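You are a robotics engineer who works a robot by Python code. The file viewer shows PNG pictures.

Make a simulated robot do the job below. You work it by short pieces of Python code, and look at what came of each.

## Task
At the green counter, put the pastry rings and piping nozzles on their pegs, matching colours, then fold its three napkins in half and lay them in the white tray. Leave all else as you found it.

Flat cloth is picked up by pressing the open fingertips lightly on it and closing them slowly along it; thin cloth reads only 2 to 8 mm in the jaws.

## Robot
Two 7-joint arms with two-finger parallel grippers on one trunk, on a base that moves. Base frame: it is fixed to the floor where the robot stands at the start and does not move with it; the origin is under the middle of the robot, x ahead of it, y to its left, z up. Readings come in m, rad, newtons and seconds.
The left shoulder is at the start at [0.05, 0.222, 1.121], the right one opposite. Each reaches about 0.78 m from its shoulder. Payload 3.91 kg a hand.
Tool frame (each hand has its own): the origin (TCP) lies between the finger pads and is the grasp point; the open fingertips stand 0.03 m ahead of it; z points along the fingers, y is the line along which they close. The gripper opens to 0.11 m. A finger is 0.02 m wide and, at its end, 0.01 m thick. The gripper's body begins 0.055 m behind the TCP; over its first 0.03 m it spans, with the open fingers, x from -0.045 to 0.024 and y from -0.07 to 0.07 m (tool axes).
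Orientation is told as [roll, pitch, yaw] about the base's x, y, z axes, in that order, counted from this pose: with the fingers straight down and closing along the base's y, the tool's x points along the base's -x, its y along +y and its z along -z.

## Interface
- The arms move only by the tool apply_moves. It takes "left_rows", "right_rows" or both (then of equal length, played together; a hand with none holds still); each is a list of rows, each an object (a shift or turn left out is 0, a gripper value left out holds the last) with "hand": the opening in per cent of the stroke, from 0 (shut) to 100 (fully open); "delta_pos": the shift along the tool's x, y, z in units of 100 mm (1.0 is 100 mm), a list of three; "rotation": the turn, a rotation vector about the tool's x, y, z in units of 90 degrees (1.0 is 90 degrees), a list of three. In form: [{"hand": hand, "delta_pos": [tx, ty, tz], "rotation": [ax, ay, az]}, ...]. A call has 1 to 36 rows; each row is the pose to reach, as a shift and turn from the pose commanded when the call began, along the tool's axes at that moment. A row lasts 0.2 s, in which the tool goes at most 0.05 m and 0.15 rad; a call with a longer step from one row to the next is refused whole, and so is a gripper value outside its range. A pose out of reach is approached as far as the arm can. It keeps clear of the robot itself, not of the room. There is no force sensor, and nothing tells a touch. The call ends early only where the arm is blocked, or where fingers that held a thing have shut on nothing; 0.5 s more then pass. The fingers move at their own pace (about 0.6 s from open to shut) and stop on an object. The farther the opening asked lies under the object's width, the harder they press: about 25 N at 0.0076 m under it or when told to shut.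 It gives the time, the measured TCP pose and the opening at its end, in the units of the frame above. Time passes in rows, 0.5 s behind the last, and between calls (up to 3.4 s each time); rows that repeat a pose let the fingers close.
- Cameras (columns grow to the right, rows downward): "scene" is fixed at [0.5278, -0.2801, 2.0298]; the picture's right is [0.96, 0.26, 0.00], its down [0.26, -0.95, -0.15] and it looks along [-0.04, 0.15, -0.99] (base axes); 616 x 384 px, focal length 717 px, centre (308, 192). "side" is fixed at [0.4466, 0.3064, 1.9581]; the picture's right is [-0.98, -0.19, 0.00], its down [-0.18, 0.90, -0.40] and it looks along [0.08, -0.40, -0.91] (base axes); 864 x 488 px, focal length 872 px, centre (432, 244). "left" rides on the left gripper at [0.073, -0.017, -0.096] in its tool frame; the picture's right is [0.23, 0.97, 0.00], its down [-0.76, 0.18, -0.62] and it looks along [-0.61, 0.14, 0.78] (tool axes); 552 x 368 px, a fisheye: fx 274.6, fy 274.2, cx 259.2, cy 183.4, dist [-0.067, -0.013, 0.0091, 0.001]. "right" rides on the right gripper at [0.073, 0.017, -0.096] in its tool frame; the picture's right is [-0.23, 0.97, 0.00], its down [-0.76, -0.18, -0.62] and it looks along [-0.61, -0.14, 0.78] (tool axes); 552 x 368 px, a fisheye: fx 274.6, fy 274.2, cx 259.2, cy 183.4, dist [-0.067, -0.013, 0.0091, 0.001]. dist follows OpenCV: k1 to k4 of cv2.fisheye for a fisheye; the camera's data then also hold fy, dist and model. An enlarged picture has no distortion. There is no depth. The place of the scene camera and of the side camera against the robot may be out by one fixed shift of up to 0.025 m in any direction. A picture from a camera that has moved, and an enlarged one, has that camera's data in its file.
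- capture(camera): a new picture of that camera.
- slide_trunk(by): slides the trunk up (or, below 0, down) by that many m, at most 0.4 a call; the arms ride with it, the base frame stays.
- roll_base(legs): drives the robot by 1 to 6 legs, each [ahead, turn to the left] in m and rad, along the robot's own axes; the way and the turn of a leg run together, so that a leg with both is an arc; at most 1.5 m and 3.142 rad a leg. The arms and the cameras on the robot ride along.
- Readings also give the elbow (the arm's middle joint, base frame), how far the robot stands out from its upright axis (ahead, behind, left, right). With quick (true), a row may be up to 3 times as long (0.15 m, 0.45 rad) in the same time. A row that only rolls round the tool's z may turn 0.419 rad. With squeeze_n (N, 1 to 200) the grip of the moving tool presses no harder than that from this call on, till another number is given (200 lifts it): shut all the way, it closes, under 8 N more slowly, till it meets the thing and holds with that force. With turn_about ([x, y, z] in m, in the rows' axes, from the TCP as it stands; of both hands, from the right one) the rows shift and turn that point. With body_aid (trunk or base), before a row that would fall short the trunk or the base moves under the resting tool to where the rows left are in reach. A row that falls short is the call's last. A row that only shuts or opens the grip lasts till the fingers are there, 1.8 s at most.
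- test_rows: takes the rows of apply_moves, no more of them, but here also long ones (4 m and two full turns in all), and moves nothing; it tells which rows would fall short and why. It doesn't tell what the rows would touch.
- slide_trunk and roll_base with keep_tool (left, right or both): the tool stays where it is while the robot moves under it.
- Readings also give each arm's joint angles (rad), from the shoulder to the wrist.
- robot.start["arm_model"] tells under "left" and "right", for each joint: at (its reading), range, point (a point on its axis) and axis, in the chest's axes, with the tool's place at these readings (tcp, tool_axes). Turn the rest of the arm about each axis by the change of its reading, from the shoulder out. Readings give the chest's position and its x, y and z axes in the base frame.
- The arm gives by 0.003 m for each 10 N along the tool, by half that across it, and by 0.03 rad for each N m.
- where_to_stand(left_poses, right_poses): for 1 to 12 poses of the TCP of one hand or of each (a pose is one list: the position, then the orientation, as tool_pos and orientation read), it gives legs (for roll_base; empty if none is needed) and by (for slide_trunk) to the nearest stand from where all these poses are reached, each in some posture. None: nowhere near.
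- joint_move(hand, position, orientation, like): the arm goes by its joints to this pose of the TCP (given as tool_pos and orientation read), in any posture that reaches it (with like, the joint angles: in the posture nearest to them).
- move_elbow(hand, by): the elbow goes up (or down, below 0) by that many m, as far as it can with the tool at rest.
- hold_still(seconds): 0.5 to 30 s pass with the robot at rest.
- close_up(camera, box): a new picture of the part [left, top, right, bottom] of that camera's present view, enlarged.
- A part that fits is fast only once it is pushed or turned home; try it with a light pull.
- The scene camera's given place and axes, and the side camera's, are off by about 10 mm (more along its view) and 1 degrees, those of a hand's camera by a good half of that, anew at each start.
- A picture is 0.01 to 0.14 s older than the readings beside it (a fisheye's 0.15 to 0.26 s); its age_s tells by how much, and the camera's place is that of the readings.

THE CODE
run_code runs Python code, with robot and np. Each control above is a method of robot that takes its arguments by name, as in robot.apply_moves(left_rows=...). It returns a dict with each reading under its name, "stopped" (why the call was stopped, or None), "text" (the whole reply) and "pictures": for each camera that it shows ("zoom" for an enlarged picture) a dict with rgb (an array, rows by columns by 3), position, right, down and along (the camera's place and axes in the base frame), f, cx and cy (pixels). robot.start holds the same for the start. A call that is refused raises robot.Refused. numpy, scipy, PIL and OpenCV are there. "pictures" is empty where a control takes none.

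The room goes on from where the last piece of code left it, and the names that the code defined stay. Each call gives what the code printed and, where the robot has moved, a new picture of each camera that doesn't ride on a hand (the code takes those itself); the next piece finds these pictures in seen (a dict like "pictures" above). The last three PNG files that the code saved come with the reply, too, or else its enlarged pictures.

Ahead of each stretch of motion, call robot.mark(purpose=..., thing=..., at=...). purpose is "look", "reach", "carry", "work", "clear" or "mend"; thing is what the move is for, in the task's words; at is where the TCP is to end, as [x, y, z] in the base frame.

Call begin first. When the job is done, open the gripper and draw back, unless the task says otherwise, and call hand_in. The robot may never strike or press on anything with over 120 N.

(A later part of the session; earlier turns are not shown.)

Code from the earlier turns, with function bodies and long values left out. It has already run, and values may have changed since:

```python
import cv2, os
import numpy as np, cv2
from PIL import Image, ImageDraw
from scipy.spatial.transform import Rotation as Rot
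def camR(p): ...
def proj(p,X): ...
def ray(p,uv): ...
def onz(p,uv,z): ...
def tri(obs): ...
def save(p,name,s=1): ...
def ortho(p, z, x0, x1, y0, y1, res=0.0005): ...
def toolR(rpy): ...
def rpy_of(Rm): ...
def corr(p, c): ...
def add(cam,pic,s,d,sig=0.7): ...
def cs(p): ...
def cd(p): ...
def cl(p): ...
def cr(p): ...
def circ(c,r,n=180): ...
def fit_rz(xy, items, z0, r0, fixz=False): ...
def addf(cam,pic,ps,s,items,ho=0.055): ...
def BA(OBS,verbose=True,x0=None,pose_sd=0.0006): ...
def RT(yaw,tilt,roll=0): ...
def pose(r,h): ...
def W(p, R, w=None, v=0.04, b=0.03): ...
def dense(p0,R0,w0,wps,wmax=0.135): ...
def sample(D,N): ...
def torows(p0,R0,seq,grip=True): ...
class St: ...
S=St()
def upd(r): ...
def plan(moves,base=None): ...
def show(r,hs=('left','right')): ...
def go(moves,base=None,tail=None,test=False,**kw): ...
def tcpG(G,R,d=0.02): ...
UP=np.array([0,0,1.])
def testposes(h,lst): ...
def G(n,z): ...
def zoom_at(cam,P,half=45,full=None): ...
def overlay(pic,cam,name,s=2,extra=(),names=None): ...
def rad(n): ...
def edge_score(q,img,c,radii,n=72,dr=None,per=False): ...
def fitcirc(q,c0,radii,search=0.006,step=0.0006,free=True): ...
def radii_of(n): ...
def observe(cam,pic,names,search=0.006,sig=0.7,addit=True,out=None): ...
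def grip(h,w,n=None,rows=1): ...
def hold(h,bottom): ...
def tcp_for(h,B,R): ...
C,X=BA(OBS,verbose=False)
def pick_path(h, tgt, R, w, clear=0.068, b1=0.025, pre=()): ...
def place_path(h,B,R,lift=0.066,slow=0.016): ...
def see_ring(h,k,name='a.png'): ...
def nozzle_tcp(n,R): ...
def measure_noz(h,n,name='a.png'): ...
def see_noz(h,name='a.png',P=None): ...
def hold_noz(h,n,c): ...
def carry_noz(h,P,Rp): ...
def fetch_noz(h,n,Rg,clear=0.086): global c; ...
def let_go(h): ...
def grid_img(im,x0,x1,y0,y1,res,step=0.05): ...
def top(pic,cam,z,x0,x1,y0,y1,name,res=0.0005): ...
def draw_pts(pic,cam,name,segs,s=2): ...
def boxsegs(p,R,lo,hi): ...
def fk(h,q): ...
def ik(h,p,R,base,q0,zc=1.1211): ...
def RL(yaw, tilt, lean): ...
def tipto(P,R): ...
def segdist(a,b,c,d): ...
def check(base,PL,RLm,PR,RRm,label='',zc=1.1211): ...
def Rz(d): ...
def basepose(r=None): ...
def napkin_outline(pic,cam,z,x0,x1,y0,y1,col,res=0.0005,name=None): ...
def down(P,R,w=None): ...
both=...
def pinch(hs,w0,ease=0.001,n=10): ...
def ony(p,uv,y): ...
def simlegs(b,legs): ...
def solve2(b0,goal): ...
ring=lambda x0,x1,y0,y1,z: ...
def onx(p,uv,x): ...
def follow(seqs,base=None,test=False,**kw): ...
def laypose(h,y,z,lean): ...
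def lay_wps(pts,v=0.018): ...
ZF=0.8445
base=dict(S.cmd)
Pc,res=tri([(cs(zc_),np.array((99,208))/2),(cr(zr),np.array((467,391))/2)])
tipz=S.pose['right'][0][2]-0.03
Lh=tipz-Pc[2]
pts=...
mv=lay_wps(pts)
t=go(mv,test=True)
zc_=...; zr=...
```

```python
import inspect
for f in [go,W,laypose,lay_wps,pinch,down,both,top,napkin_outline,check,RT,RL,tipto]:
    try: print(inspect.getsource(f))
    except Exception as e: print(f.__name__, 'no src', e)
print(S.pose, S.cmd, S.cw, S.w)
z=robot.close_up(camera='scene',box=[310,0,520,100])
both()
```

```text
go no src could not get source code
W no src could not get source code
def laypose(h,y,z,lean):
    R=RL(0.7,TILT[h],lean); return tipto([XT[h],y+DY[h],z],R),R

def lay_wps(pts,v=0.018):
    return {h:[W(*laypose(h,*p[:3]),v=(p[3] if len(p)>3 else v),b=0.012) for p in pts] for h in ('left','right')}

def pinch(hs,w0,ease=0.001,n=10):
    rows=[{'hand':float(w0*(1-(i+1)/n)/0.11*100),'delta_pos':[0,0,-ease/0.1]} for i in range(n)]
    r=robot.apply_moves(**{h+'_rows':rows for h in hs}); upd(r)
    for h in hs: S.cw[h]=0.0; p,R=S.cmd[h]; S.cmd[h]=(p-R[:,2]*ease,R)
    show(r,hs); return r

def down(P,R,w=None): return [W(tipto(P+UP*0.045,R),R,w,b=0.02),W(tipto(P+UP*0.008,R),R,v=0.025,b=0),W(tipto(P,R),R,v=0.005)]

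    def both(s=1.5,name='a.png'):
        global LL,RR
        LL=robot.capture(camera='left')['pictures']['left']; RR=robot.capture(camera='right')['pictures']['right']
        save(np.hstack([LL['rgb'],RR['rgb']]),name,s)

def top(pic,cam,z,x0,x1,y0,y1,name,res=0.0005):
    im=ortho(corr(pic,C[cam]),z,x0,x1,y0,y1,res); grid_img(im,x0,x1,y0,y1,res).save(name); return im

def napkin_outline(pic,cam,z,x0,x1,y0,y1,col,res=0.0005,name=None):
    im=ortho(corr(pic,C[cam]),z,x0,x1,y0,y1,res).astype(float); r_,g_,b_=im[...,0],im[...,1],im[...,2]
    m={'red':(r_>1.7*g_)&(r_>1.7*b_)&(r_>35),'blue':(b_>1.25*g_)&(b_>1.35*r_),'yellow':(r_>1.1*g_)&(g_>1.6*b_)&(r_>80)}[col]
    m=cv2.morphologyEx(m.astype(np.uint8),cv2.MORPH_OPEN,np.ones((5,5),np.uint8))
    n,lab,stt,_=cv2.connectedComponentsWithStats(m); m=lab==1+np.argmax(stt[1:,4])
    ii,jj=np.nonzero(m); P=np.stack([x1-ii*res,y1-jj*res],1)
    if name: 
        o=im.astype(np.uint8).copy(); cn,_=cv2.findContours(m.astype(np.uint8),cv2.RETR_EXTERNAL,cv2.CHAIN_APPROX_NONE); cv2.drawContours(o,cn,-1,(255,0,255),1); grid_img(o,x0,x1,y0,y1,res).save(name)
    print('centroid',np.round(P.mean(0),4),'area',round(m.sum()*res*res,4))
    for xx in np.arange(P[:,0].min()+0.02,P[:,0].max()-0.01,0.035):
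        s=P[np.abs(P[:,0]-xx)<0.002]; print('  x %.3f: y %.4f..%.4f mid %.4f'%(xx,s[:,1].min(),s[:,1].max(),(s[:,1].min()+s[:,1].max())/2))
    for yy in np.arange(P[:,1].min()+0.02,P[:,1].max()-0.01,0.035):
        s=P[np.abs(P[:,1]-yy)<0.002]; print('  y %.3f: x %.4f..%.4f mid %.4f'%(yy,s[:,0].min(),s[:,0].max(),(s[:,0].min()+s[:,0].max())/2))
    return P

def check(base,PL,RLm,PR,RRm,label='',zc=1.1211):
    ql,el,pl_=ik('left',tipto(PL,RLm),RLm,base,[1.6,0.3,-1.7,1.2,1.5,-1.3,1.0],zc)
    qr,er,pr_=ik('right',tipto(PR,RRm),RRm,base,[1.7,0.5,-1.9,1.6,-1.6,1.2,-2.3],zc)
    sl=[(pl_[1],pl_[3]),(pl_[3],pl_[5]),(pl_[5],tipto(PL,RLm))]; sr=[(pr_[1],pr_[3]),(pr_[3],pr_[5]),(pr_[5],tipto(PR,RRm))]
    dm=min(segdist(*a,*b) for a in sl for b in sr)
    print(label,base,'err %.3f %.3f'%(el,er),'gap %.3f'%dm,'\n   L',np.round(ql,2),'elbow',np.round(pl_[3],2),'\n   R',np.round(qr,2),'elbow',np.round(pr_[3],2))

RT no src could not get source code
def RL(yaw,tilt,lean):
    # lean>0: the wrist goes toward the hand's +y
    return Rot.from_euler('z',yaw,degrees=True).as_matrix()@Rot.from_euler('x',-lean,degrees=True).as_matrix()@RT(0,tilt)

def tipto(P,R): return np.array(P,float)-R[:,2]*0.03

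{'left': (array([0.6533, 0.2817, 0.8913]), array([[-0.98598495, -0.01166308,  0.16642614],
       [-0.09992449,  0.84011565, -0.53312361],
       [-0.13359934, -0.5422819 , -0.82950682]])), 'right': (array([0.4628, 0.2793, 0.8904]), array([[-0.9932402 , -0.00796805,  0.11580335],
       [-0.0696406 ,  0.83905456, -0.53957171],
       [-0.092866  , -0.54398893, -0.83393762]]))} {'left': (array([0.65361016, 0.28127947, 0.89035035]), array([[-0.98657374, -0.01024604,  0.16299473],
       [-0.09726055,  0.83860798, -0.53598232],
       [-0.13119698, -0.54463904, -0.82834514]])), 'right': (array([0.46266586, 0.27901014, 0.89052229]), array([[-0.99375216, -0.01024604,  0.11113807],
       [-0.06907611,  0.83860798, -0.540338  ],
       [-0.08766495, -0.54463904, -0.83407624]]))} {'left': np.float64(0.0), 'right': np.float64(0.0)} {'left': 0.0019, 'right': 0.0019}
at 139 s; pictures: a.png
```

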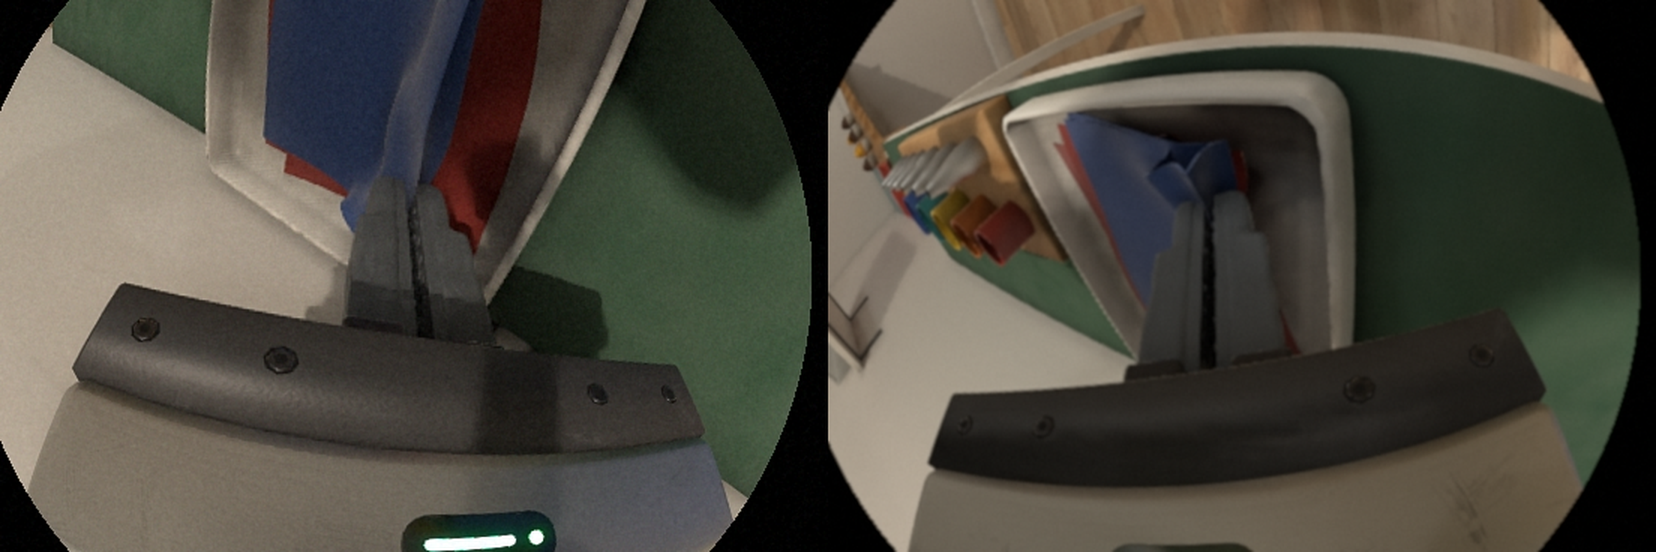

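```python
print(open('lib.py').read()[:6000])
z1=robot.close_up(camera='scene',box=[310,0,520,100])['pictures']['zoom']
z2=robot.close_up(camera='right',box=[130,40,330,180])['pictures']['zoom']
save(z1['rgb'] if False else z1,'a.png',1.5) 
save(z2,'b.png',1.5)
sd=robot.capture(camera='side')['pictures']['side']; save(sd,'c.png',1.5)
```

```text
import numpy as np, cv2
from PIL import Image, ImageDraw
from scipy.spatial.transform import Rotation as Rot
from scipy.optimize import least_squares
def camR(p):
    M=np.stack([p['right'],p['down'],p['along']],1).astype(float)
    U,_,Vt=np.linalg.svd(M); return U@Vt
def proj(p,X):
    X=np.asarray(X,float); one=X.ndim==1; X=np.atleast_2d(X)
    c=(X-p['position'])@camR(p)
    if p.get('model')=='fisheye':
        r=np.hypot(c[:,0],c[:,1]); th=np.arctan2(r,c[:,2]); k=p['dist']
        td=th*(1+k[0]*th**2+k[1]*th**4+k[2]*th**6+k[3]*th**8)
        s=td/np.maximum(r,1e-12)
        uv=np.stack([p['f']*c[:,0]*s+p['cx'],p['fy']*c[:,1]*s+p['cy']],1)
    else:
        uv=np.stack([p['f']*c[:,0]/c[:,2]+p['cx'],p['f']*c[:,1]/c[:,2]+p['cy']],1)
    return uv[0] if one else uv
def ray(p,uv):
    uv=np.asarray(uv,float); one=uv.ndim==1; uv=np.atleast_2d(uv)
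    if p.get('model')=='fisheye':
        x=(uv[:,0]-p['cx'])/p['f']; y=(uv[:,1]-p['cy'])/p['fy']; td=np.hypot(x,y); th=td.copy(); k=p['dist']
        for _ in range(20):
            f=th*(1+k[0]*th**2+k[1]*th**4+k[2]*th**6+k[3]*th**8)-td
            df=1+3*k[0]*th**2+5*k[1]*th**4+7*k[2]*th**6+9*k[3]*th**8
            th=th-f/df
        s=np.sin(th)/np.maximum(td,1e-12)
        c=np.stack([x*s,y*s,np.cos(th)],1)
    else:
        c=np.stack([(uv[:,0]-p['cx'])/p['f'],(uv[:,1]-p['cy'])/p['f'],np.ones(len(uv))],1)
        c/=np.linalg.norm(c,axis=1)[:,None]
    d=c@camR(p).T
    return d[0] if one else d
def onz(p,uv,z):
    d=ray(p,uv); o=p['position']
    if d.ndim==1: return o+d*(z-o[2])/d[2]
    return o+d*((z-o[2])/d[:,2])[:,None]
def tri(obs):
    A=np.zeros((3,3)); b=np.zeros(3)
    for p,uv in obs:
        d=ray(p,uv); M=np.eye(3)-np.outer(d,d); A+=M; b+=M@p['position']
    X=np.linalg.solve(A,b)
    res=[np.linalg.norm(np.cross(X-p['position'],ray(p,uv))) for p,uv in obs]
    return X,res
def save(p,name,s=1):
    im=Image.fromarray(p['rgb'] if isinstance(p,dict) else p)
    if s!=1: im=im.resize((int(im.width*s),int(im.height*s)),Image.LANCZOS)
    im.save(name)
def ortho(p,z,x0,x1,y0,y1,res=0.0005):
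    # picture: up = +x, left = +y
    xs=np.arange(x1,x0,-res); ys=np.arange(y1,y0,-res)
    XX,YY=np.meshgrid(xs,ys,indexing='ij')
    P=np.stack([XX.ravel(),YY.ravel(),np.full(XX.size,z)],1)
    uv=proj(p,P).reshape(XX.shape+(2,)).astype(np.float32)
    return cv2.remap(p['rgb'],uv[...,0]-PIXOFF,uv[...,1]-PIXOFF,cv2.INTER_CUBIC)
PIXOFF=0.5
at 139 s; pictures: a.png, b.png, c.png
```

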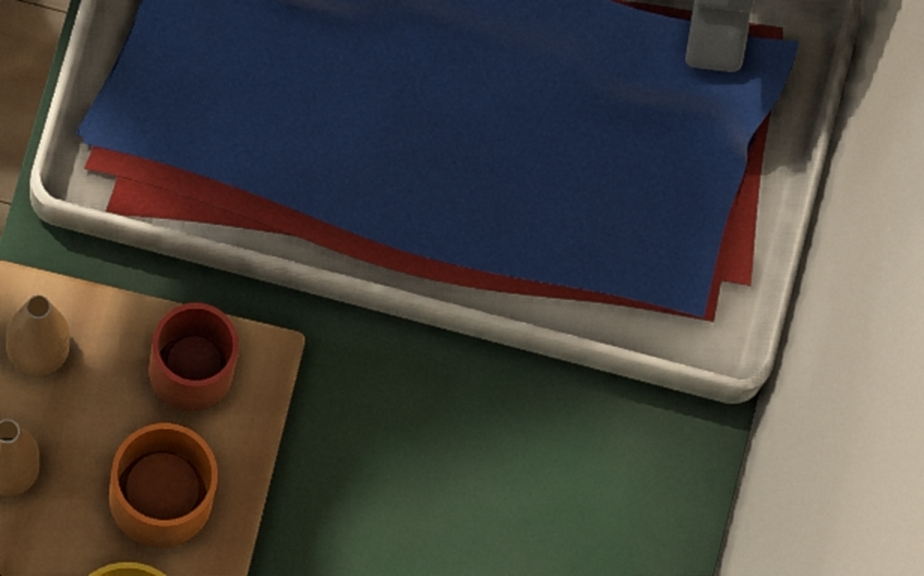

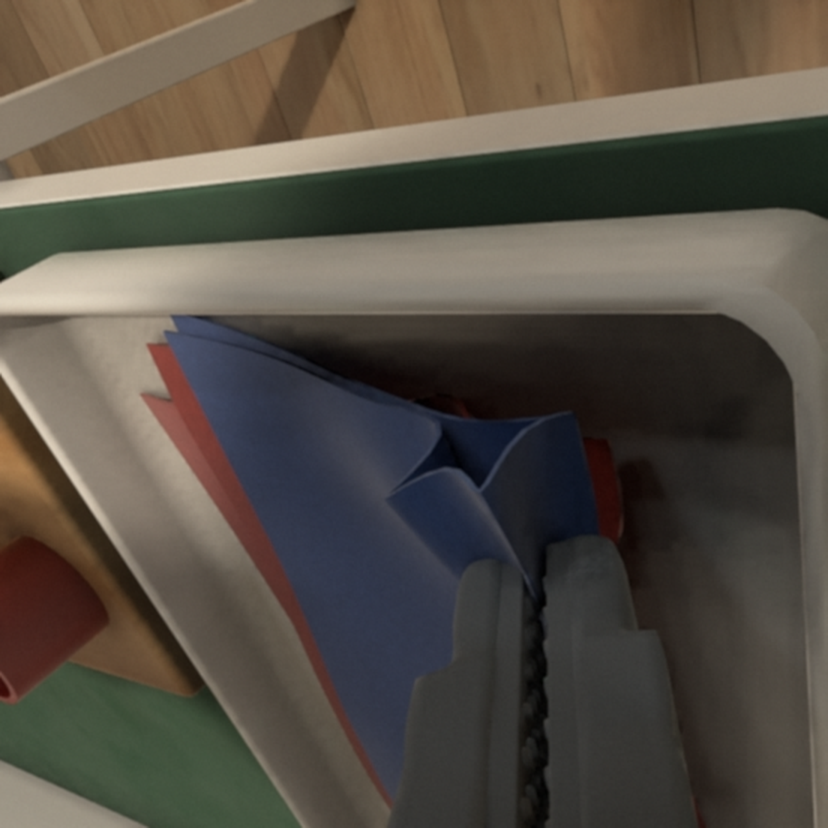

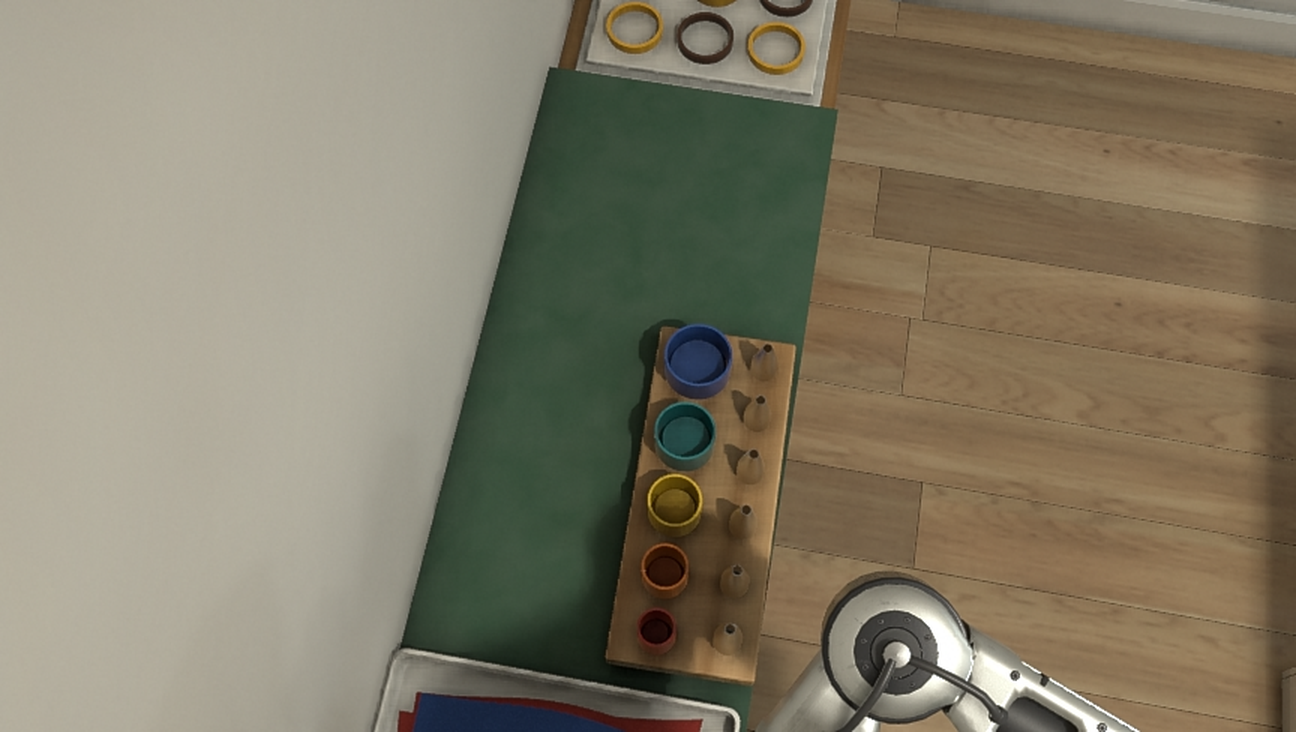

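```python
robot.mark(purpose='carry',thing='blue napkin',at=[0.6535,0.289,0.888])
r=go(lay_wps([(0.2715,ZF+0.019,34,.006)]),base=dict(S.cmd))
robot.mark(purpose='clear',thing='blue napkin',at=[0.645,0.315,0.955])
r=robot.apply_moves(left_rows=[{'hand':0.014/0.11*100}],right_rows=[{'hand':0.014/0.11*100}]); upd(r); show(r,['left','right'])
for h in ('left','right'): S.cw[h]=0.014
wp={}
for h in ('left','right'):
    p0,R=S.cmd[h]
    wp[h]=[W(p0-R[:,2]*0.028,R,0.018,v=.012,b=.012),W(p0-R[:,2]*0.045+UP*0.03,R,0.025,v=.03)]
r=go(wp)
both()
z1=robot.close_up(camera='scene',box=[310,0,520,100])['pictures']['zoom']; save(z1,'b.png',1.5)
```

```text
left 2 rows; off by mm [-0.5  0.1  0.8] deg [ 0.35 -0.02  0.19]
right 2 rows; off by mm [-0.6  0.3 -0.2] deg [0.05 0.05 0.07]
left t 139.5 pos [0.6531, 0.2893, 0.8889] rpy [-34.   -7.5   5.9] w 0.0019 q [1.592, 0.829, -1.854, 1.822, 1.271, -0.737, 1.766] elbow [0.601, 0.671, 1.121]
right t 139.5 pos [0.4621, 0.2872, 0.888] rpy [-34.1  -4.9   4.1] w 0.0019 q [1.656, -0.154, -1.89, 1.731, -1.803, 1.77, -1.871] elbow [0.348, 0.136, 1.141]
left t 140.2 pos [0.6537, 0.2894, 0.8889] rpy [-34.   -7.5   5.9] w 0.014 q [1.592, 0.829, -1.854, 1.82, 1.272, -0.737, 1.763] elbow [0.601, 0.671, 1.121]
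right t 140.2 pos [0.4623, 0.2873, 0.8883] rpy [-34.1  -4.9   4.1] w 0.0139 q [1.658, -0.154, -1.89, 1.731, -1.803, 1.77, -1.871] elbow [0.348, 0.137, 1.141]
left 5 rows; off by mm [-0.4  0.6 -0. ] deg [-0.14 -0.24 -0.28]
right 5 rows; off by mm [-0.4 -0.3  0.7] deg [ 0.06 -0.01  0.12]
left t 141.8 pos [0.6459, 0.3146, 0.9549] rpy [-34.5  -7.7   5.5] w 0.026 q [1.723, 0.946, -1.798, 1.946, 1.407, -0.855, 1.702] elbow [0.591, 0.705, 1.146]
right t 141.8 pos [0.4573, 0.3116, 0.956] rpy [-34.1  -5.    4.2] w 0.0233 q [1.885, -0.213, -1.817, 1.74, -1.571, 1.765, -1.869] elbow [0.344, 0.16, 1.206]
at 142 s; pictures: scene, side, a.png, b.png
```

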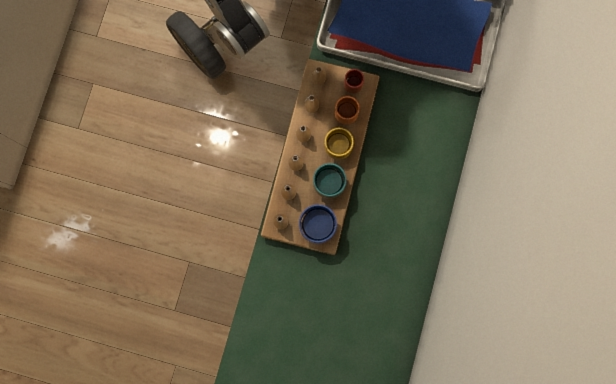

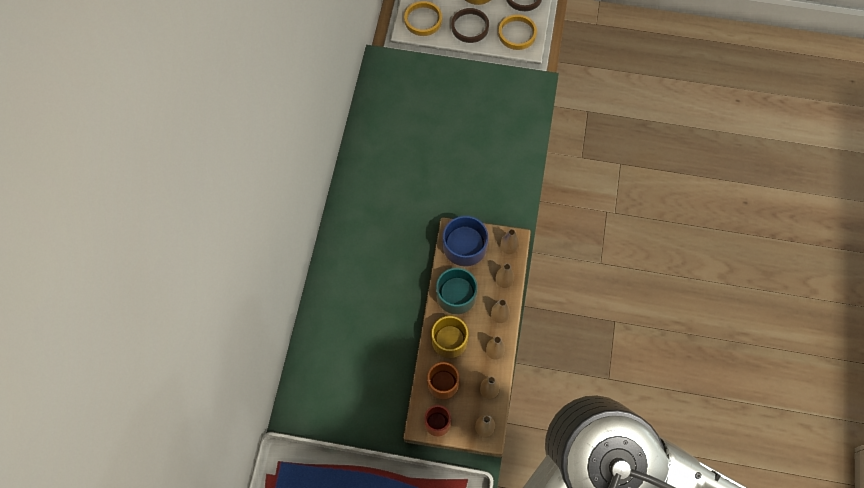

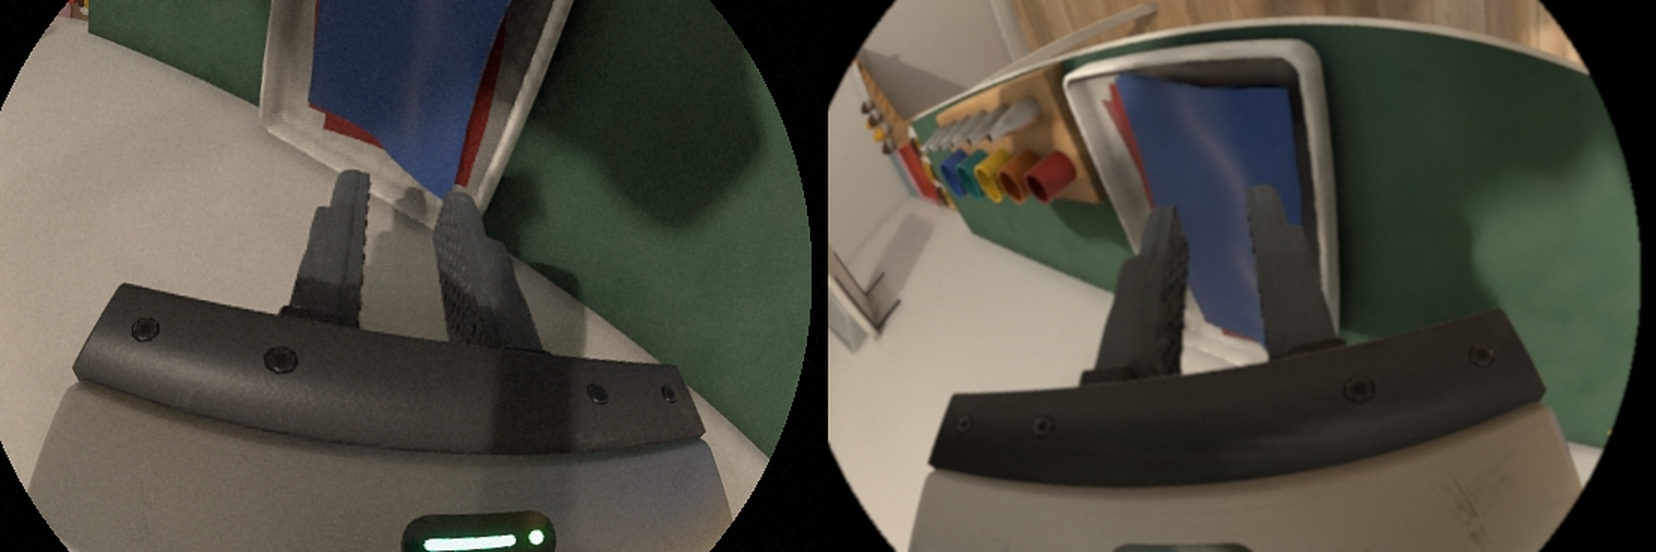

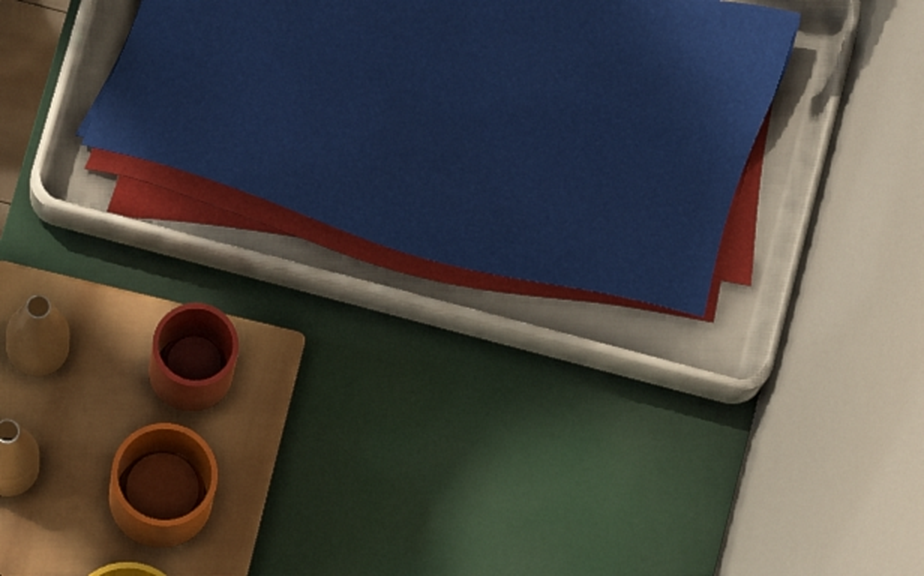

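```python
both()
P=napkin_outline(RR,'right',0.851,0.40,0.72,0.12,0.32,'blue',name='b.png')
am=robot.start['arm_model']
for h in ('left','right'):
    print(h,{k:(v if k!='joints' else None) for k,v in am[h].items()} if isinstance(am[h],dict) else am[h])
b,hd=basepose(); print(b,hd)
for hd_ in (10,20,28,36,44):
    check((b[0],b[1],hd_),[0.555,0.82,0.84],RT(90,2),[0.555,0.627,0.84],RT(90,2),'h%d'%hd_)
print(S.r['text'])
```

```text
centroid [0.5492 0.2089] area 0.0118
  x 0.451: y 0.1785..0.2220 mid 0.2002
  x 0.486: y 0.1780..0.2335 mid 0.2057
  x 0.521: y 0.1745..0.2435 mid 0.2090
  x 0.556: y 0.1930..0.2385 mid 0.2157
  x 0.591: y 0.1870..0.2320 mid 0.2095
  x 0.626: y 0.1815..0.2370 mid 0.2092
  y 0.194: x 0.4320..0.6660 mid 0.5490
  y 0.229: x 0.4760..0.6685 mid 0.5722
left {'at': [1.85616, 0.45152, -1.5694, 1.5509, 1.82771, -1.69943, 1.11823], 'range': [[-1.15192, 2.96706], [-0.40143, 2.56563], [-2.56563, 2.56563], [0.03491, 2.51327], [-2.86234, 2.86234], [-2.00713, 2.00713], [-3.00197, 3.00197]], 'point': [[0.05, 0.1578, 0.0], [0.05, 0.2222, 0.0], [0.1271, 0.2612, 0.0226], [0.3153, 0.3341, 0.0779], [0.3725, 0.261, 0.0948], [0.4578, 0.0865, 0.1201], [0.4577, 0.0865, 0.0651]], 'axis': [[0.0, -1.0, 0.0], [-0.2815, 0.0, 0.9596], [-0.8634, -0.4363, -0.2533], [0.2821, -0.0012, -0.9594], [-0.4353, 0.891, -0.1291], [-0.8986, -0.4388, 0.0011], [0.0006, 0.0013, 1.0]], 'slides': [False, False, False, False, False, False, False], 'tcp': [0.4577, 0.0863, -0.0699], 'tool_axes': [[-1.0, -0.0017, 0.0006], [-0.0017, 1.0, -0.0013], [-0.0006, -0.0013, -1.0]]}
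right {'at': [2.1499, 0.95138, -1.7113, 2.07188, -1.11788, 1.70205, -2.01586], 'range': [[-1.15192, 2.96706], [-0.40143, 2.56563], [-2.56563, 2.56563], [0.03491, 2.51327], [-2.86234, 2.86234], [-2.00713, 2.00713], [-3.00197, 3.00197]], 'point': [[0.05, -0.1578, 0.0], [0.05, -0.2222, 0.0], [0.0934, -0.2949, 0.0284], [0.2096, -0.4531, 0.101], [0.2646, -0.3793, 0.1219], [0.3479, -0.204, 0.1476], [0.348, -0.2039, 0.0926]], 'axis': [[0.0, -1.0, 0.0], [0.5473, 0.0, -0.8369], [0.4859, -0.8142, 0.3178], [-0.4465, 0.0813, 0.8911], [0.4256, 0.8953, 0.1316], [-0.9031, 0.4294, -0.0005], [0.0008, 0.0004, -1.0]], 'slides': [False, False, False, False, False, False, False], 'tcp': [0.3481, -0.2039, -0.0424], 'tool_axes': [[-1.0, -0.0011, -0.0008], [-0.0011, 1.0, 0.0004], [0.0008, 0.0004, -1.0]]}
[0.1464 0.4532 1.1218] -32.65707849896413
h10 (np.float64(0.1464), np.float64(0.4532), 10) err 0.000 0.042 gap 0.193 
   L [ 1.69  0.93 -1.93  1.67  1.58 -1.32  2.12] elbow [0.31 0.94 1.14] 
   R [ 1.62 -0.05 -1.84  1.45 -1.57  1.26 -2.95] elbow [0.52 0.33 1.13]
h20 (np.float64(0.1464), np.float64(0.4532), 20) err 0.000 0.018 gap 0.193 
   L [ 1.66  0.64 -1.91  1.47  1.64 -1.31  2.04] elbow [0.3  0.92 1.14] 
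   R [ 1.6   0.17 -1.81  1.54 -1.57  1.3  -2.95] elbow [0.56 0.33 1.13]
h28 (np.float64(0.1464), np.float64(0.4532), 28) err 0.000 0.000 gap 0.193 
   L [ 1.65  0.4  -1.91  1.28  1.7  -1.31  1.94] elbow [0.29 0.89 1.14] 
   R [ 1.6   0.35 -1.81  1.63 -1.56  1.31 -2.95] elbow [0.59 0.34 1.12]
h36 (np.float64(0.1464), np.float64(0.4532), 36) err 0.000 0.000 gap 0.193 
   L [ 1.63  0.16 -1.93  1.07  1.76 -1.31  1.82] elbow [0.28 0.86 1.13] 
   R [ 1.67  0.54 -1.9   1.78 -1.55  1.25 -2.86] elbow [0.61 0.35 1.14]
h44 (np.float64(0.1464), np.float64(0.4532), 44) err 0.000 0.000 gap 0.193 
   L [ 1.61 -0.1  -1.96  0.79  1.85 -1.32  1.66] elbow [0.27 0.82 1.13] 
   R [ 1.69  0.74 -1.93  1.92 -1.59  1.25 -2.78] elbow [0.63 0.35 1.14]
t: 141.8
left_tool_pos: [0.6459, 0.3146, 0.9549]
left_orientation: [-0.602, -0.134, 0.096]
left_width: 0.026
left_joint angles: [1.723, 0.946, -1.798, 1.946, 1.407, -0.855, 1.702]
left_elbow: [0.591, 0.705, 1.146]
right_tool_pos: [0.4573, 0.3116, 0.956]
right_orientation: [-0.595, -0.087, 0.073]
right_width: 0.0233
right_joint angles: [1.885, -0.213, -1.817, 1.74, -1.571, 1.765, -1.869]
right_elbow: [0.344, 0.16, 1.206]
left joints allow a turn about the tool's z of: [4.712, -1.222]
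right joints allow a turn about the tool's z of: [4.887, -1.047]
trunk travel left (down, up): [-0.364, 0.118]
robot x, y, heading: [0.1456, 0.4564, -0.567]
stands out: [0.53, 0.29, 0.52, 0.29]
chest position: [0.1464, 0.4532, 1.1218]
chest axes: [[0.8419, -0.5396, 0.0], [0.5396, 0.8419, 0.0], [0.0, 0.0, 1.0]]
at 142 s; pictures: a.png, b.png
```

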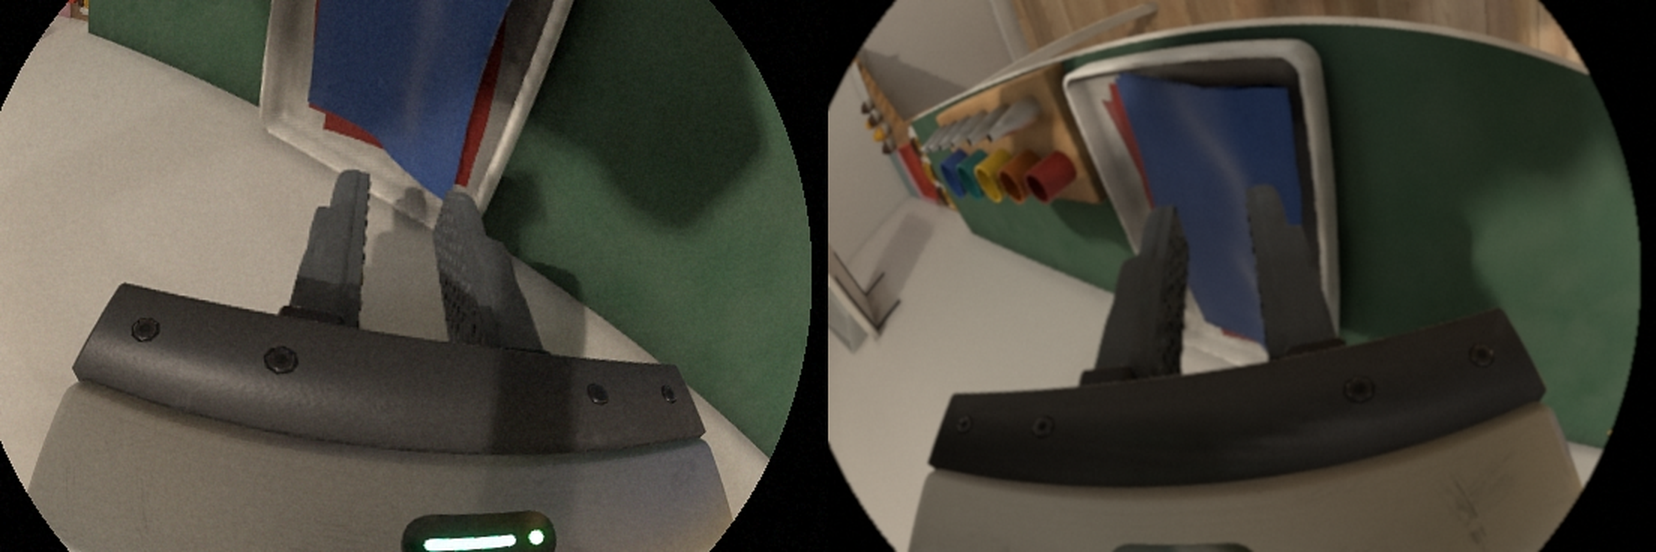

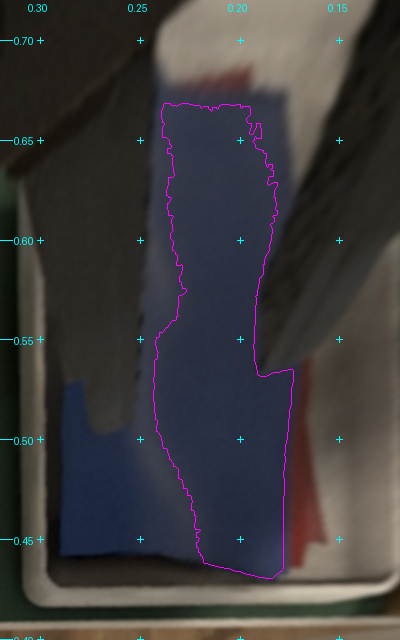

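```python
b,hd=basepose()
def rel(xy,z,heading=None):
    b,hd=basepose(); hd=hd if heading is None else heading
    return np.r_[(Rz(hd)@np.r_[xy,0])[:2]+b[:2],z]
TL=rel([0.435,0.065],1.0); TR=rel([0.32,-0.09],1.0); Rt=RT(hd+48,2)
print(TL,TR)
wp={'left':[W(TL,Rt,0.041,v=0.04)],'right':[W(TR,Rt,0.041,v=0.04)]}
t=go(wp,test=True)
for hh in (hd,0,37):
    check((b[0],b[1],hh),rel([0.435,0.065],0.97,hh),RT(hh+48,2),rel([0.32,-0.09],0.97,hh),RT(hh+48,2),'travel')
import os; print(sorted(os.listdir('.')))
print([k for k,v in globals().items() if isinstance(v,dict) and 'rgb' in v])
```

```text
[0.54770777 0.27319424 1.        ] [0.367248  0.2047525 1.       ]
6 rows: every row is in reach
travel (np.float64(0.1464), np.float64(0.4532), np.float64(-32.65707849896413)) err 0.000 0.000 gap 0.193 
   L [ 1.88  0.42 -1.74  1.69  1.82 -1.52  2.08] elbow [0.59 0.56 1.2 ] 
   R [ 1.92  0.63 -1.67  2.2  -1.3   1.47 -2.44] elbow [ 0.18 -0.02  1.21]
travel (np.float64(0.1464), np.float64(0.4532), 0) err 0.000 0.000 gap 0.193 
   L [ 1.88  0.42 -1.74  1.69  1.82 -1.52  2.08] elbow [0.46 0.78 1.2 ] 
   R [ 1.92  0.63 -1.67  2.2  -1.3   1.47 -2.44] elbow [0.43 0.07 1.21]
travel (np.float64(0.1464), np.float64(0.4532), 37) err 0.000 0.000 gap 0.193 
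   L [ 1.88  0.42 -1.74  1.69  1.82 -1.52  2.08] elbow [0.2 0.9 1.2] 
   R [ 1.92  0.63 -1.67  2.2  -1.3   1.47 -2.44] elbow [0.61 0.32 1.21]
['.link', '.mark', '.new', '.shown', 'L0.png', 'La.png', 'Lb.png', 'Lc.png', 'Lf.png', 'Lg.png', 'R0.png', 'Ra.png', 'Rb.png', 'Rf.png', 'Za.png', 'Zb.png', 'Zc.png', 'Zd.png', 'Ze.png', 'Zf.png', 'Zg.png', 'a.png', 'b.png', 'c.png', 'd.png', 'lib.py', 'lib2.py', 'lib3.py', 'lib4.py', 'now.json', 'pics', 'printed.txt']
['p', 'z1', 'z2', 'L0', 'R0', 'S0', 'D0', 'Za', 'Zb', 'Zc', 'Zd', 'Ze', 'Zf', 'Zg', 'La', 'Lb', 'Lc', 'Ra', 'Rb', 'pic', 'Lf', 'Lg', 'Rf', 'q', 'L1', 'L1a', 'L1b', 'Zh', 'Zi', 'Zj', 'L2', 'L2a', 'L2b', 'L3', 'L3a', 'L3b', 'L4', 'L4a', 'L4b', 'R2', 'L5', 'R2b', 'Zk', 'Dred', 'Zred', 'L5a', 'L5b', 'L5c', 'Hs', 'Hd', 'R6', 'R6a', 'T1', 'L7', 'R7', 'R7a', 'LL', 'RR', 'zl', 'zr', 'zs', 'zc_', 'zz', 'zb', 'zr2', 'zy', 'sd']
at 142 s; pictures: scene, side
```

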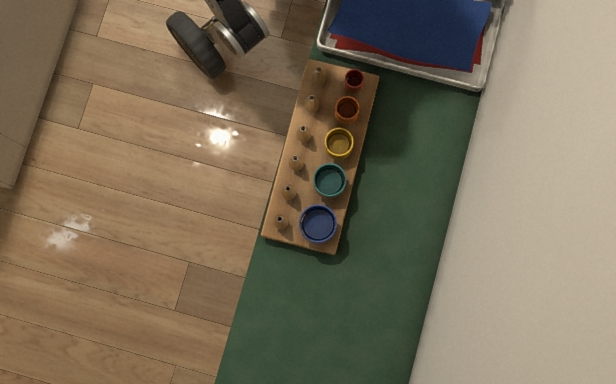

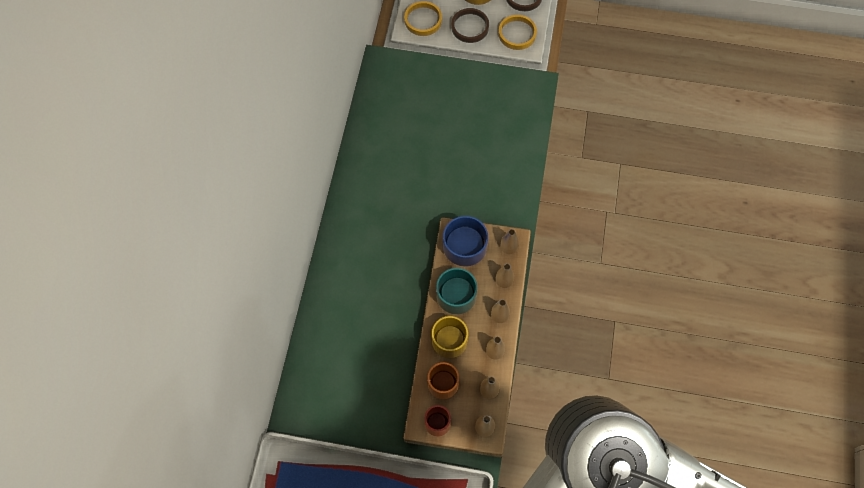

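```python
robot.mark(purpose='reach',thing='yellow napkin',at=[0.555,0.82,0.87])
r=go(wp)
print(S.r['text'])
both()
```

```text
left 6 rows; off by mm [ 0.1 -0.3  0.1] deg [0.19 0.17 0.08]
right 6 rows; off by mm [ 0.3  0.3 -0.3] deg [ 0.16 -0.14 -0.04]
left t 143.5 pos [0.5478, 0.2729, 1.0001] rpy [ 0.2 -1.9 15.4] w 0.0397 q [1.906, 0.412, -1.773, 1.682, 1.841, -1.496, 2.066] elbow [0.587, 0.555, 1.211]
right t 143.5 pos [0.3675, 0.2051, 0.9997] rpy [ 0.1 -2.2 15.3] w 0.0413 q [1.806, 0.637, -1.559, 2.199, -1.353, 1.552, -2.416] elbow [0.187, -0.028, 1.182]
t: 143.5
left_tool_pos: [0.5478, 0.2729, 1.0001]
left_orientation: [0.004, -0.033, 0.269]
left_width: 0.0397
left_joint angles: [1.906, 0.412, -1.773, 1.682, 1.841, -1.496, 2.066]
left_elbow: [0.587, 0.555, 1.211]
right_tool_pos: [0.3675, 0.2051, 0.9997]
right_orientation: [0.002, -0.038, 0.267]
right_width: 0.0413
right_joint angles: [1.806, 0.637, -1.559, 2.199, -1.353, 1.552, -2.416]
right_elbow: [0.187, -0.028, 1.182]
left joints allow a turn about the tool's z of: [5.061, -1.396]
right joints allow a turn about the tool's z of: [6.109, -0.524]
trunk travel left (down, up): [-0.364, 0.118]
robot x, y, heading: [0.1456, 0.4564, -0.567]
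stands out: [0.49, 0.29, 0.39, 0.44]
chest position: [0.1464, 0.4532, 1.1226]
chest axes: [[0.842, -0.5395, 0.0], [0.5395, 0.842, -0.0001], [0.0, 0.0001, 1.0]]
at 143 s; pictures: scene, side, a.png
```

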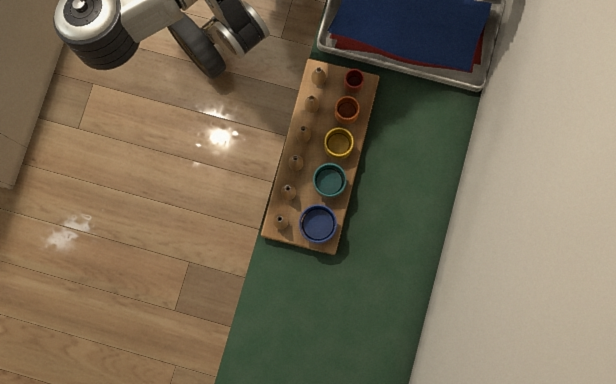

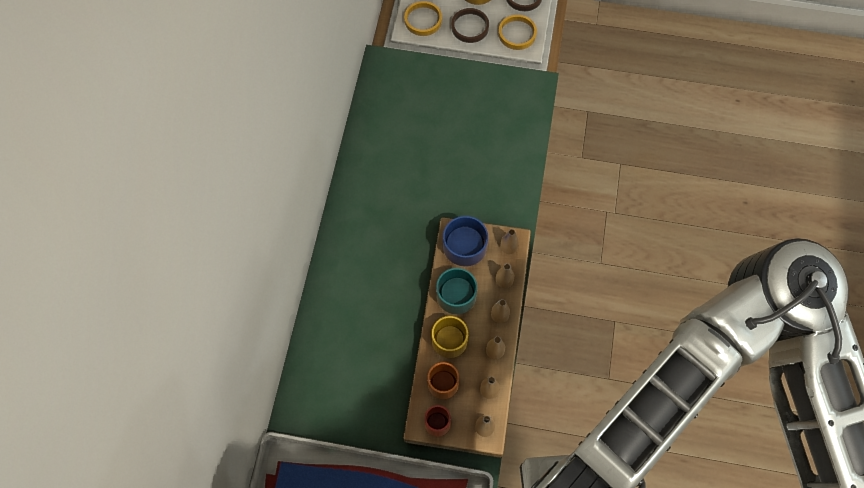

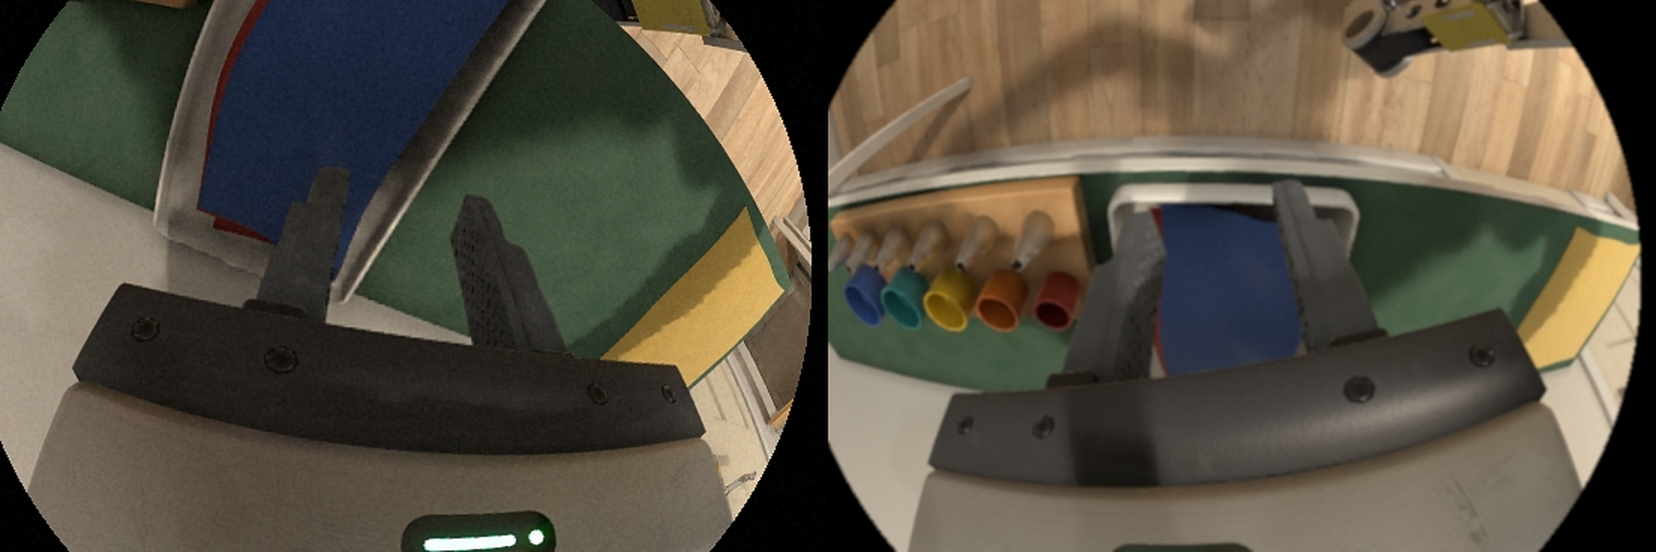

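```python
Lprev,Rprev=LL,RR
both()
L8,R8=LL,RR
top(L8,'left',0.852,0.40,0.72,0.12,0.33,'a.png')
zl=robot.close_up(camera='left',box=[420,60,552,340])['pictures']['zoom']; save(zl,'b.png',1)
zr=robot.close_up(camera='right',box=[170,100,370,260])['pictures']['zoom']; save(zr,'c.png',1)
```

```text
at 143 s; pictures: a.png, b.png, c.png
```

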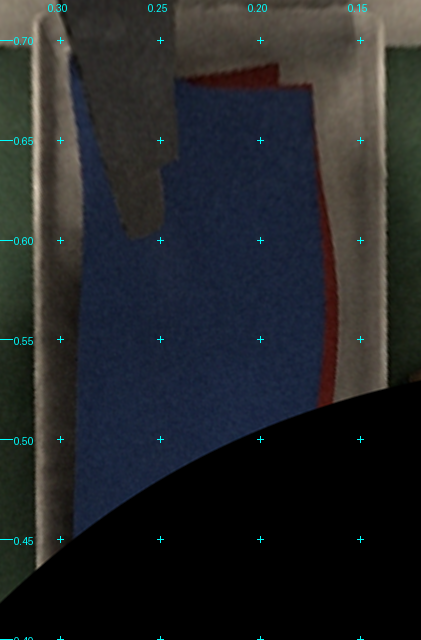

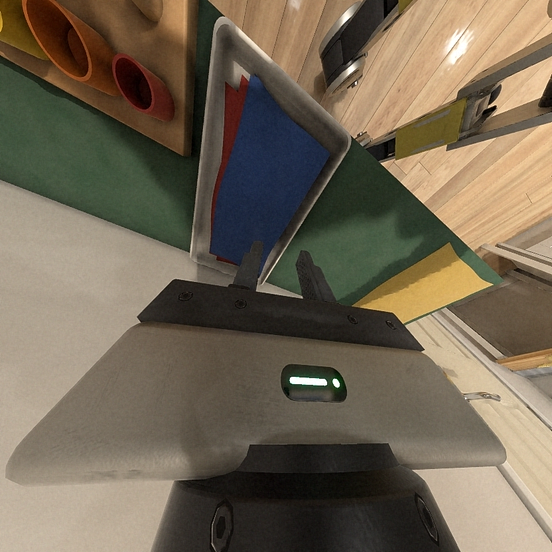

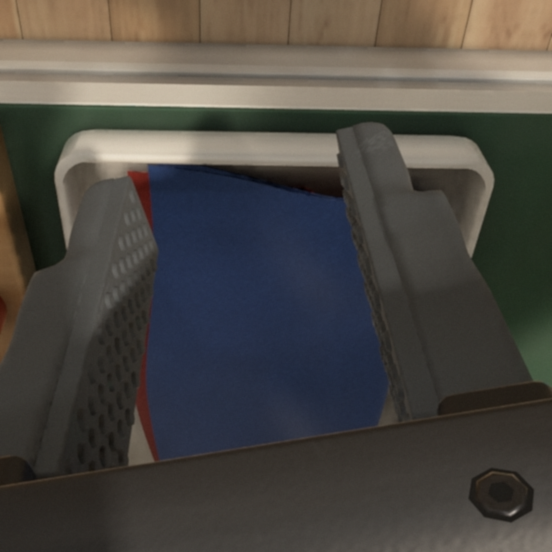

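```python
Rr=Rot.from_euler('xyz',[-0.595,-0.087,0.073]).as_matrix()@np.diag([-1,1,-1])
camp=np.array([0.4573,0.3116,0.956])+Rr@np.array([0.073,0.017,-0.096])
def tri2(o1,d1,o2,d2):
    A=np.zeros((3,3)); bb=np.zeros(3)
    for o,d in ((o1,d1),(o2,d2)):
        d=d/np.linalg.norm(d); M=np.eye(3)-np.outer(d,d); A+=M; bb+=M@o
    X_=np.linalg.solve(A,bb); return X_,np.linalg.norm(np.cross(X_-o1,d1/np.linalg.norm(d1)))
zc2=corr(zl,C['left'])
for pt,uv in (([0.443,0.287,0.851],(328.5,153)),([0.431,0.181,0.851],(252,73))):
    print(tri2(camp,np.array(pt)-camp,zc2['position'],ray(zc2,uv)))
z2=robot.close_up(camera='left',box=[200,0,420,60])['pictures']['zoom']; save(z2,'a.png',1.5)
print(z2['f'],zl['f'])
top(zl,'left',0.852,0.40,0.72,0.12,0.33,'b.png')
```

```text
(array([0.4408935 , 0.28958979, 0.85607079]), np.float64(2.7113444626481635e-05))
(array([0.43161318, 0.17554683, 0.84702193]), np.float64(0.0010539066732847817))
462.0 128.7
at 143 s; pictures: a.png, b.png
```

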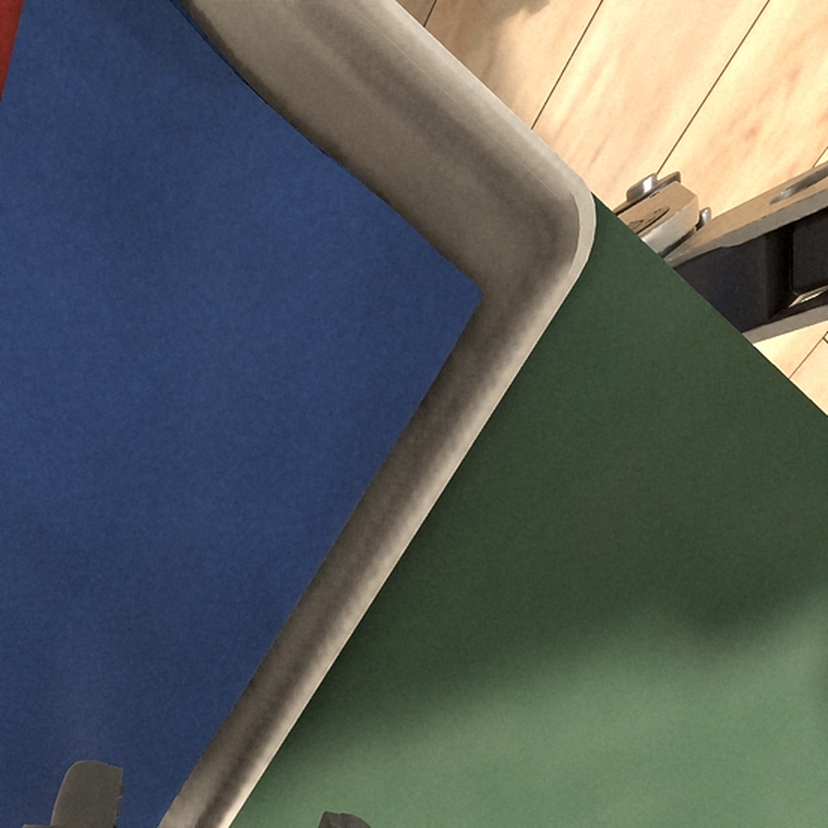

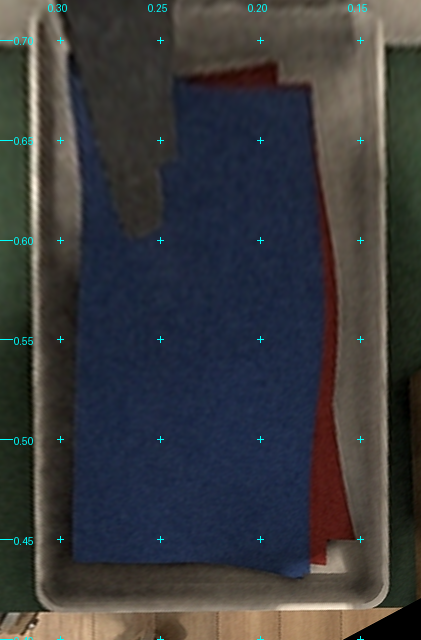

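```python
z2=robot.close_up(camera='left',box=[490,140,545,260])['pictures']['zoom']; save(z2,'a.png',1.5)
z3=robot.close_up(camera='right',box=[490,90,545,200])['pictures']['zoom']; save(z3,'b.png',1.5)
for zz_ in (z2,z3):
    print(zz_['f'],proj(zz_,[[0.2,0.95,1.2],[0.2,0.95,0],[0.41,0.86,0.838],[0.2,1.3,0]])*1.5)
```

```text
128.7 [[-6282.1919272   -867.93684856]
 [  579.52032685   276.91608642]
 [  738.92195202   423.82459978]
 [  621.05742977   316.43118162]]
128.7 [[-842.29671341  382.73609888]
 [ 593.35077783  228.5360636 ]
 [ 842.92691106  374.21820498]
 [ 674.40547495  233.15520261]]
at 143 s; pictures: a.png, b.png
```

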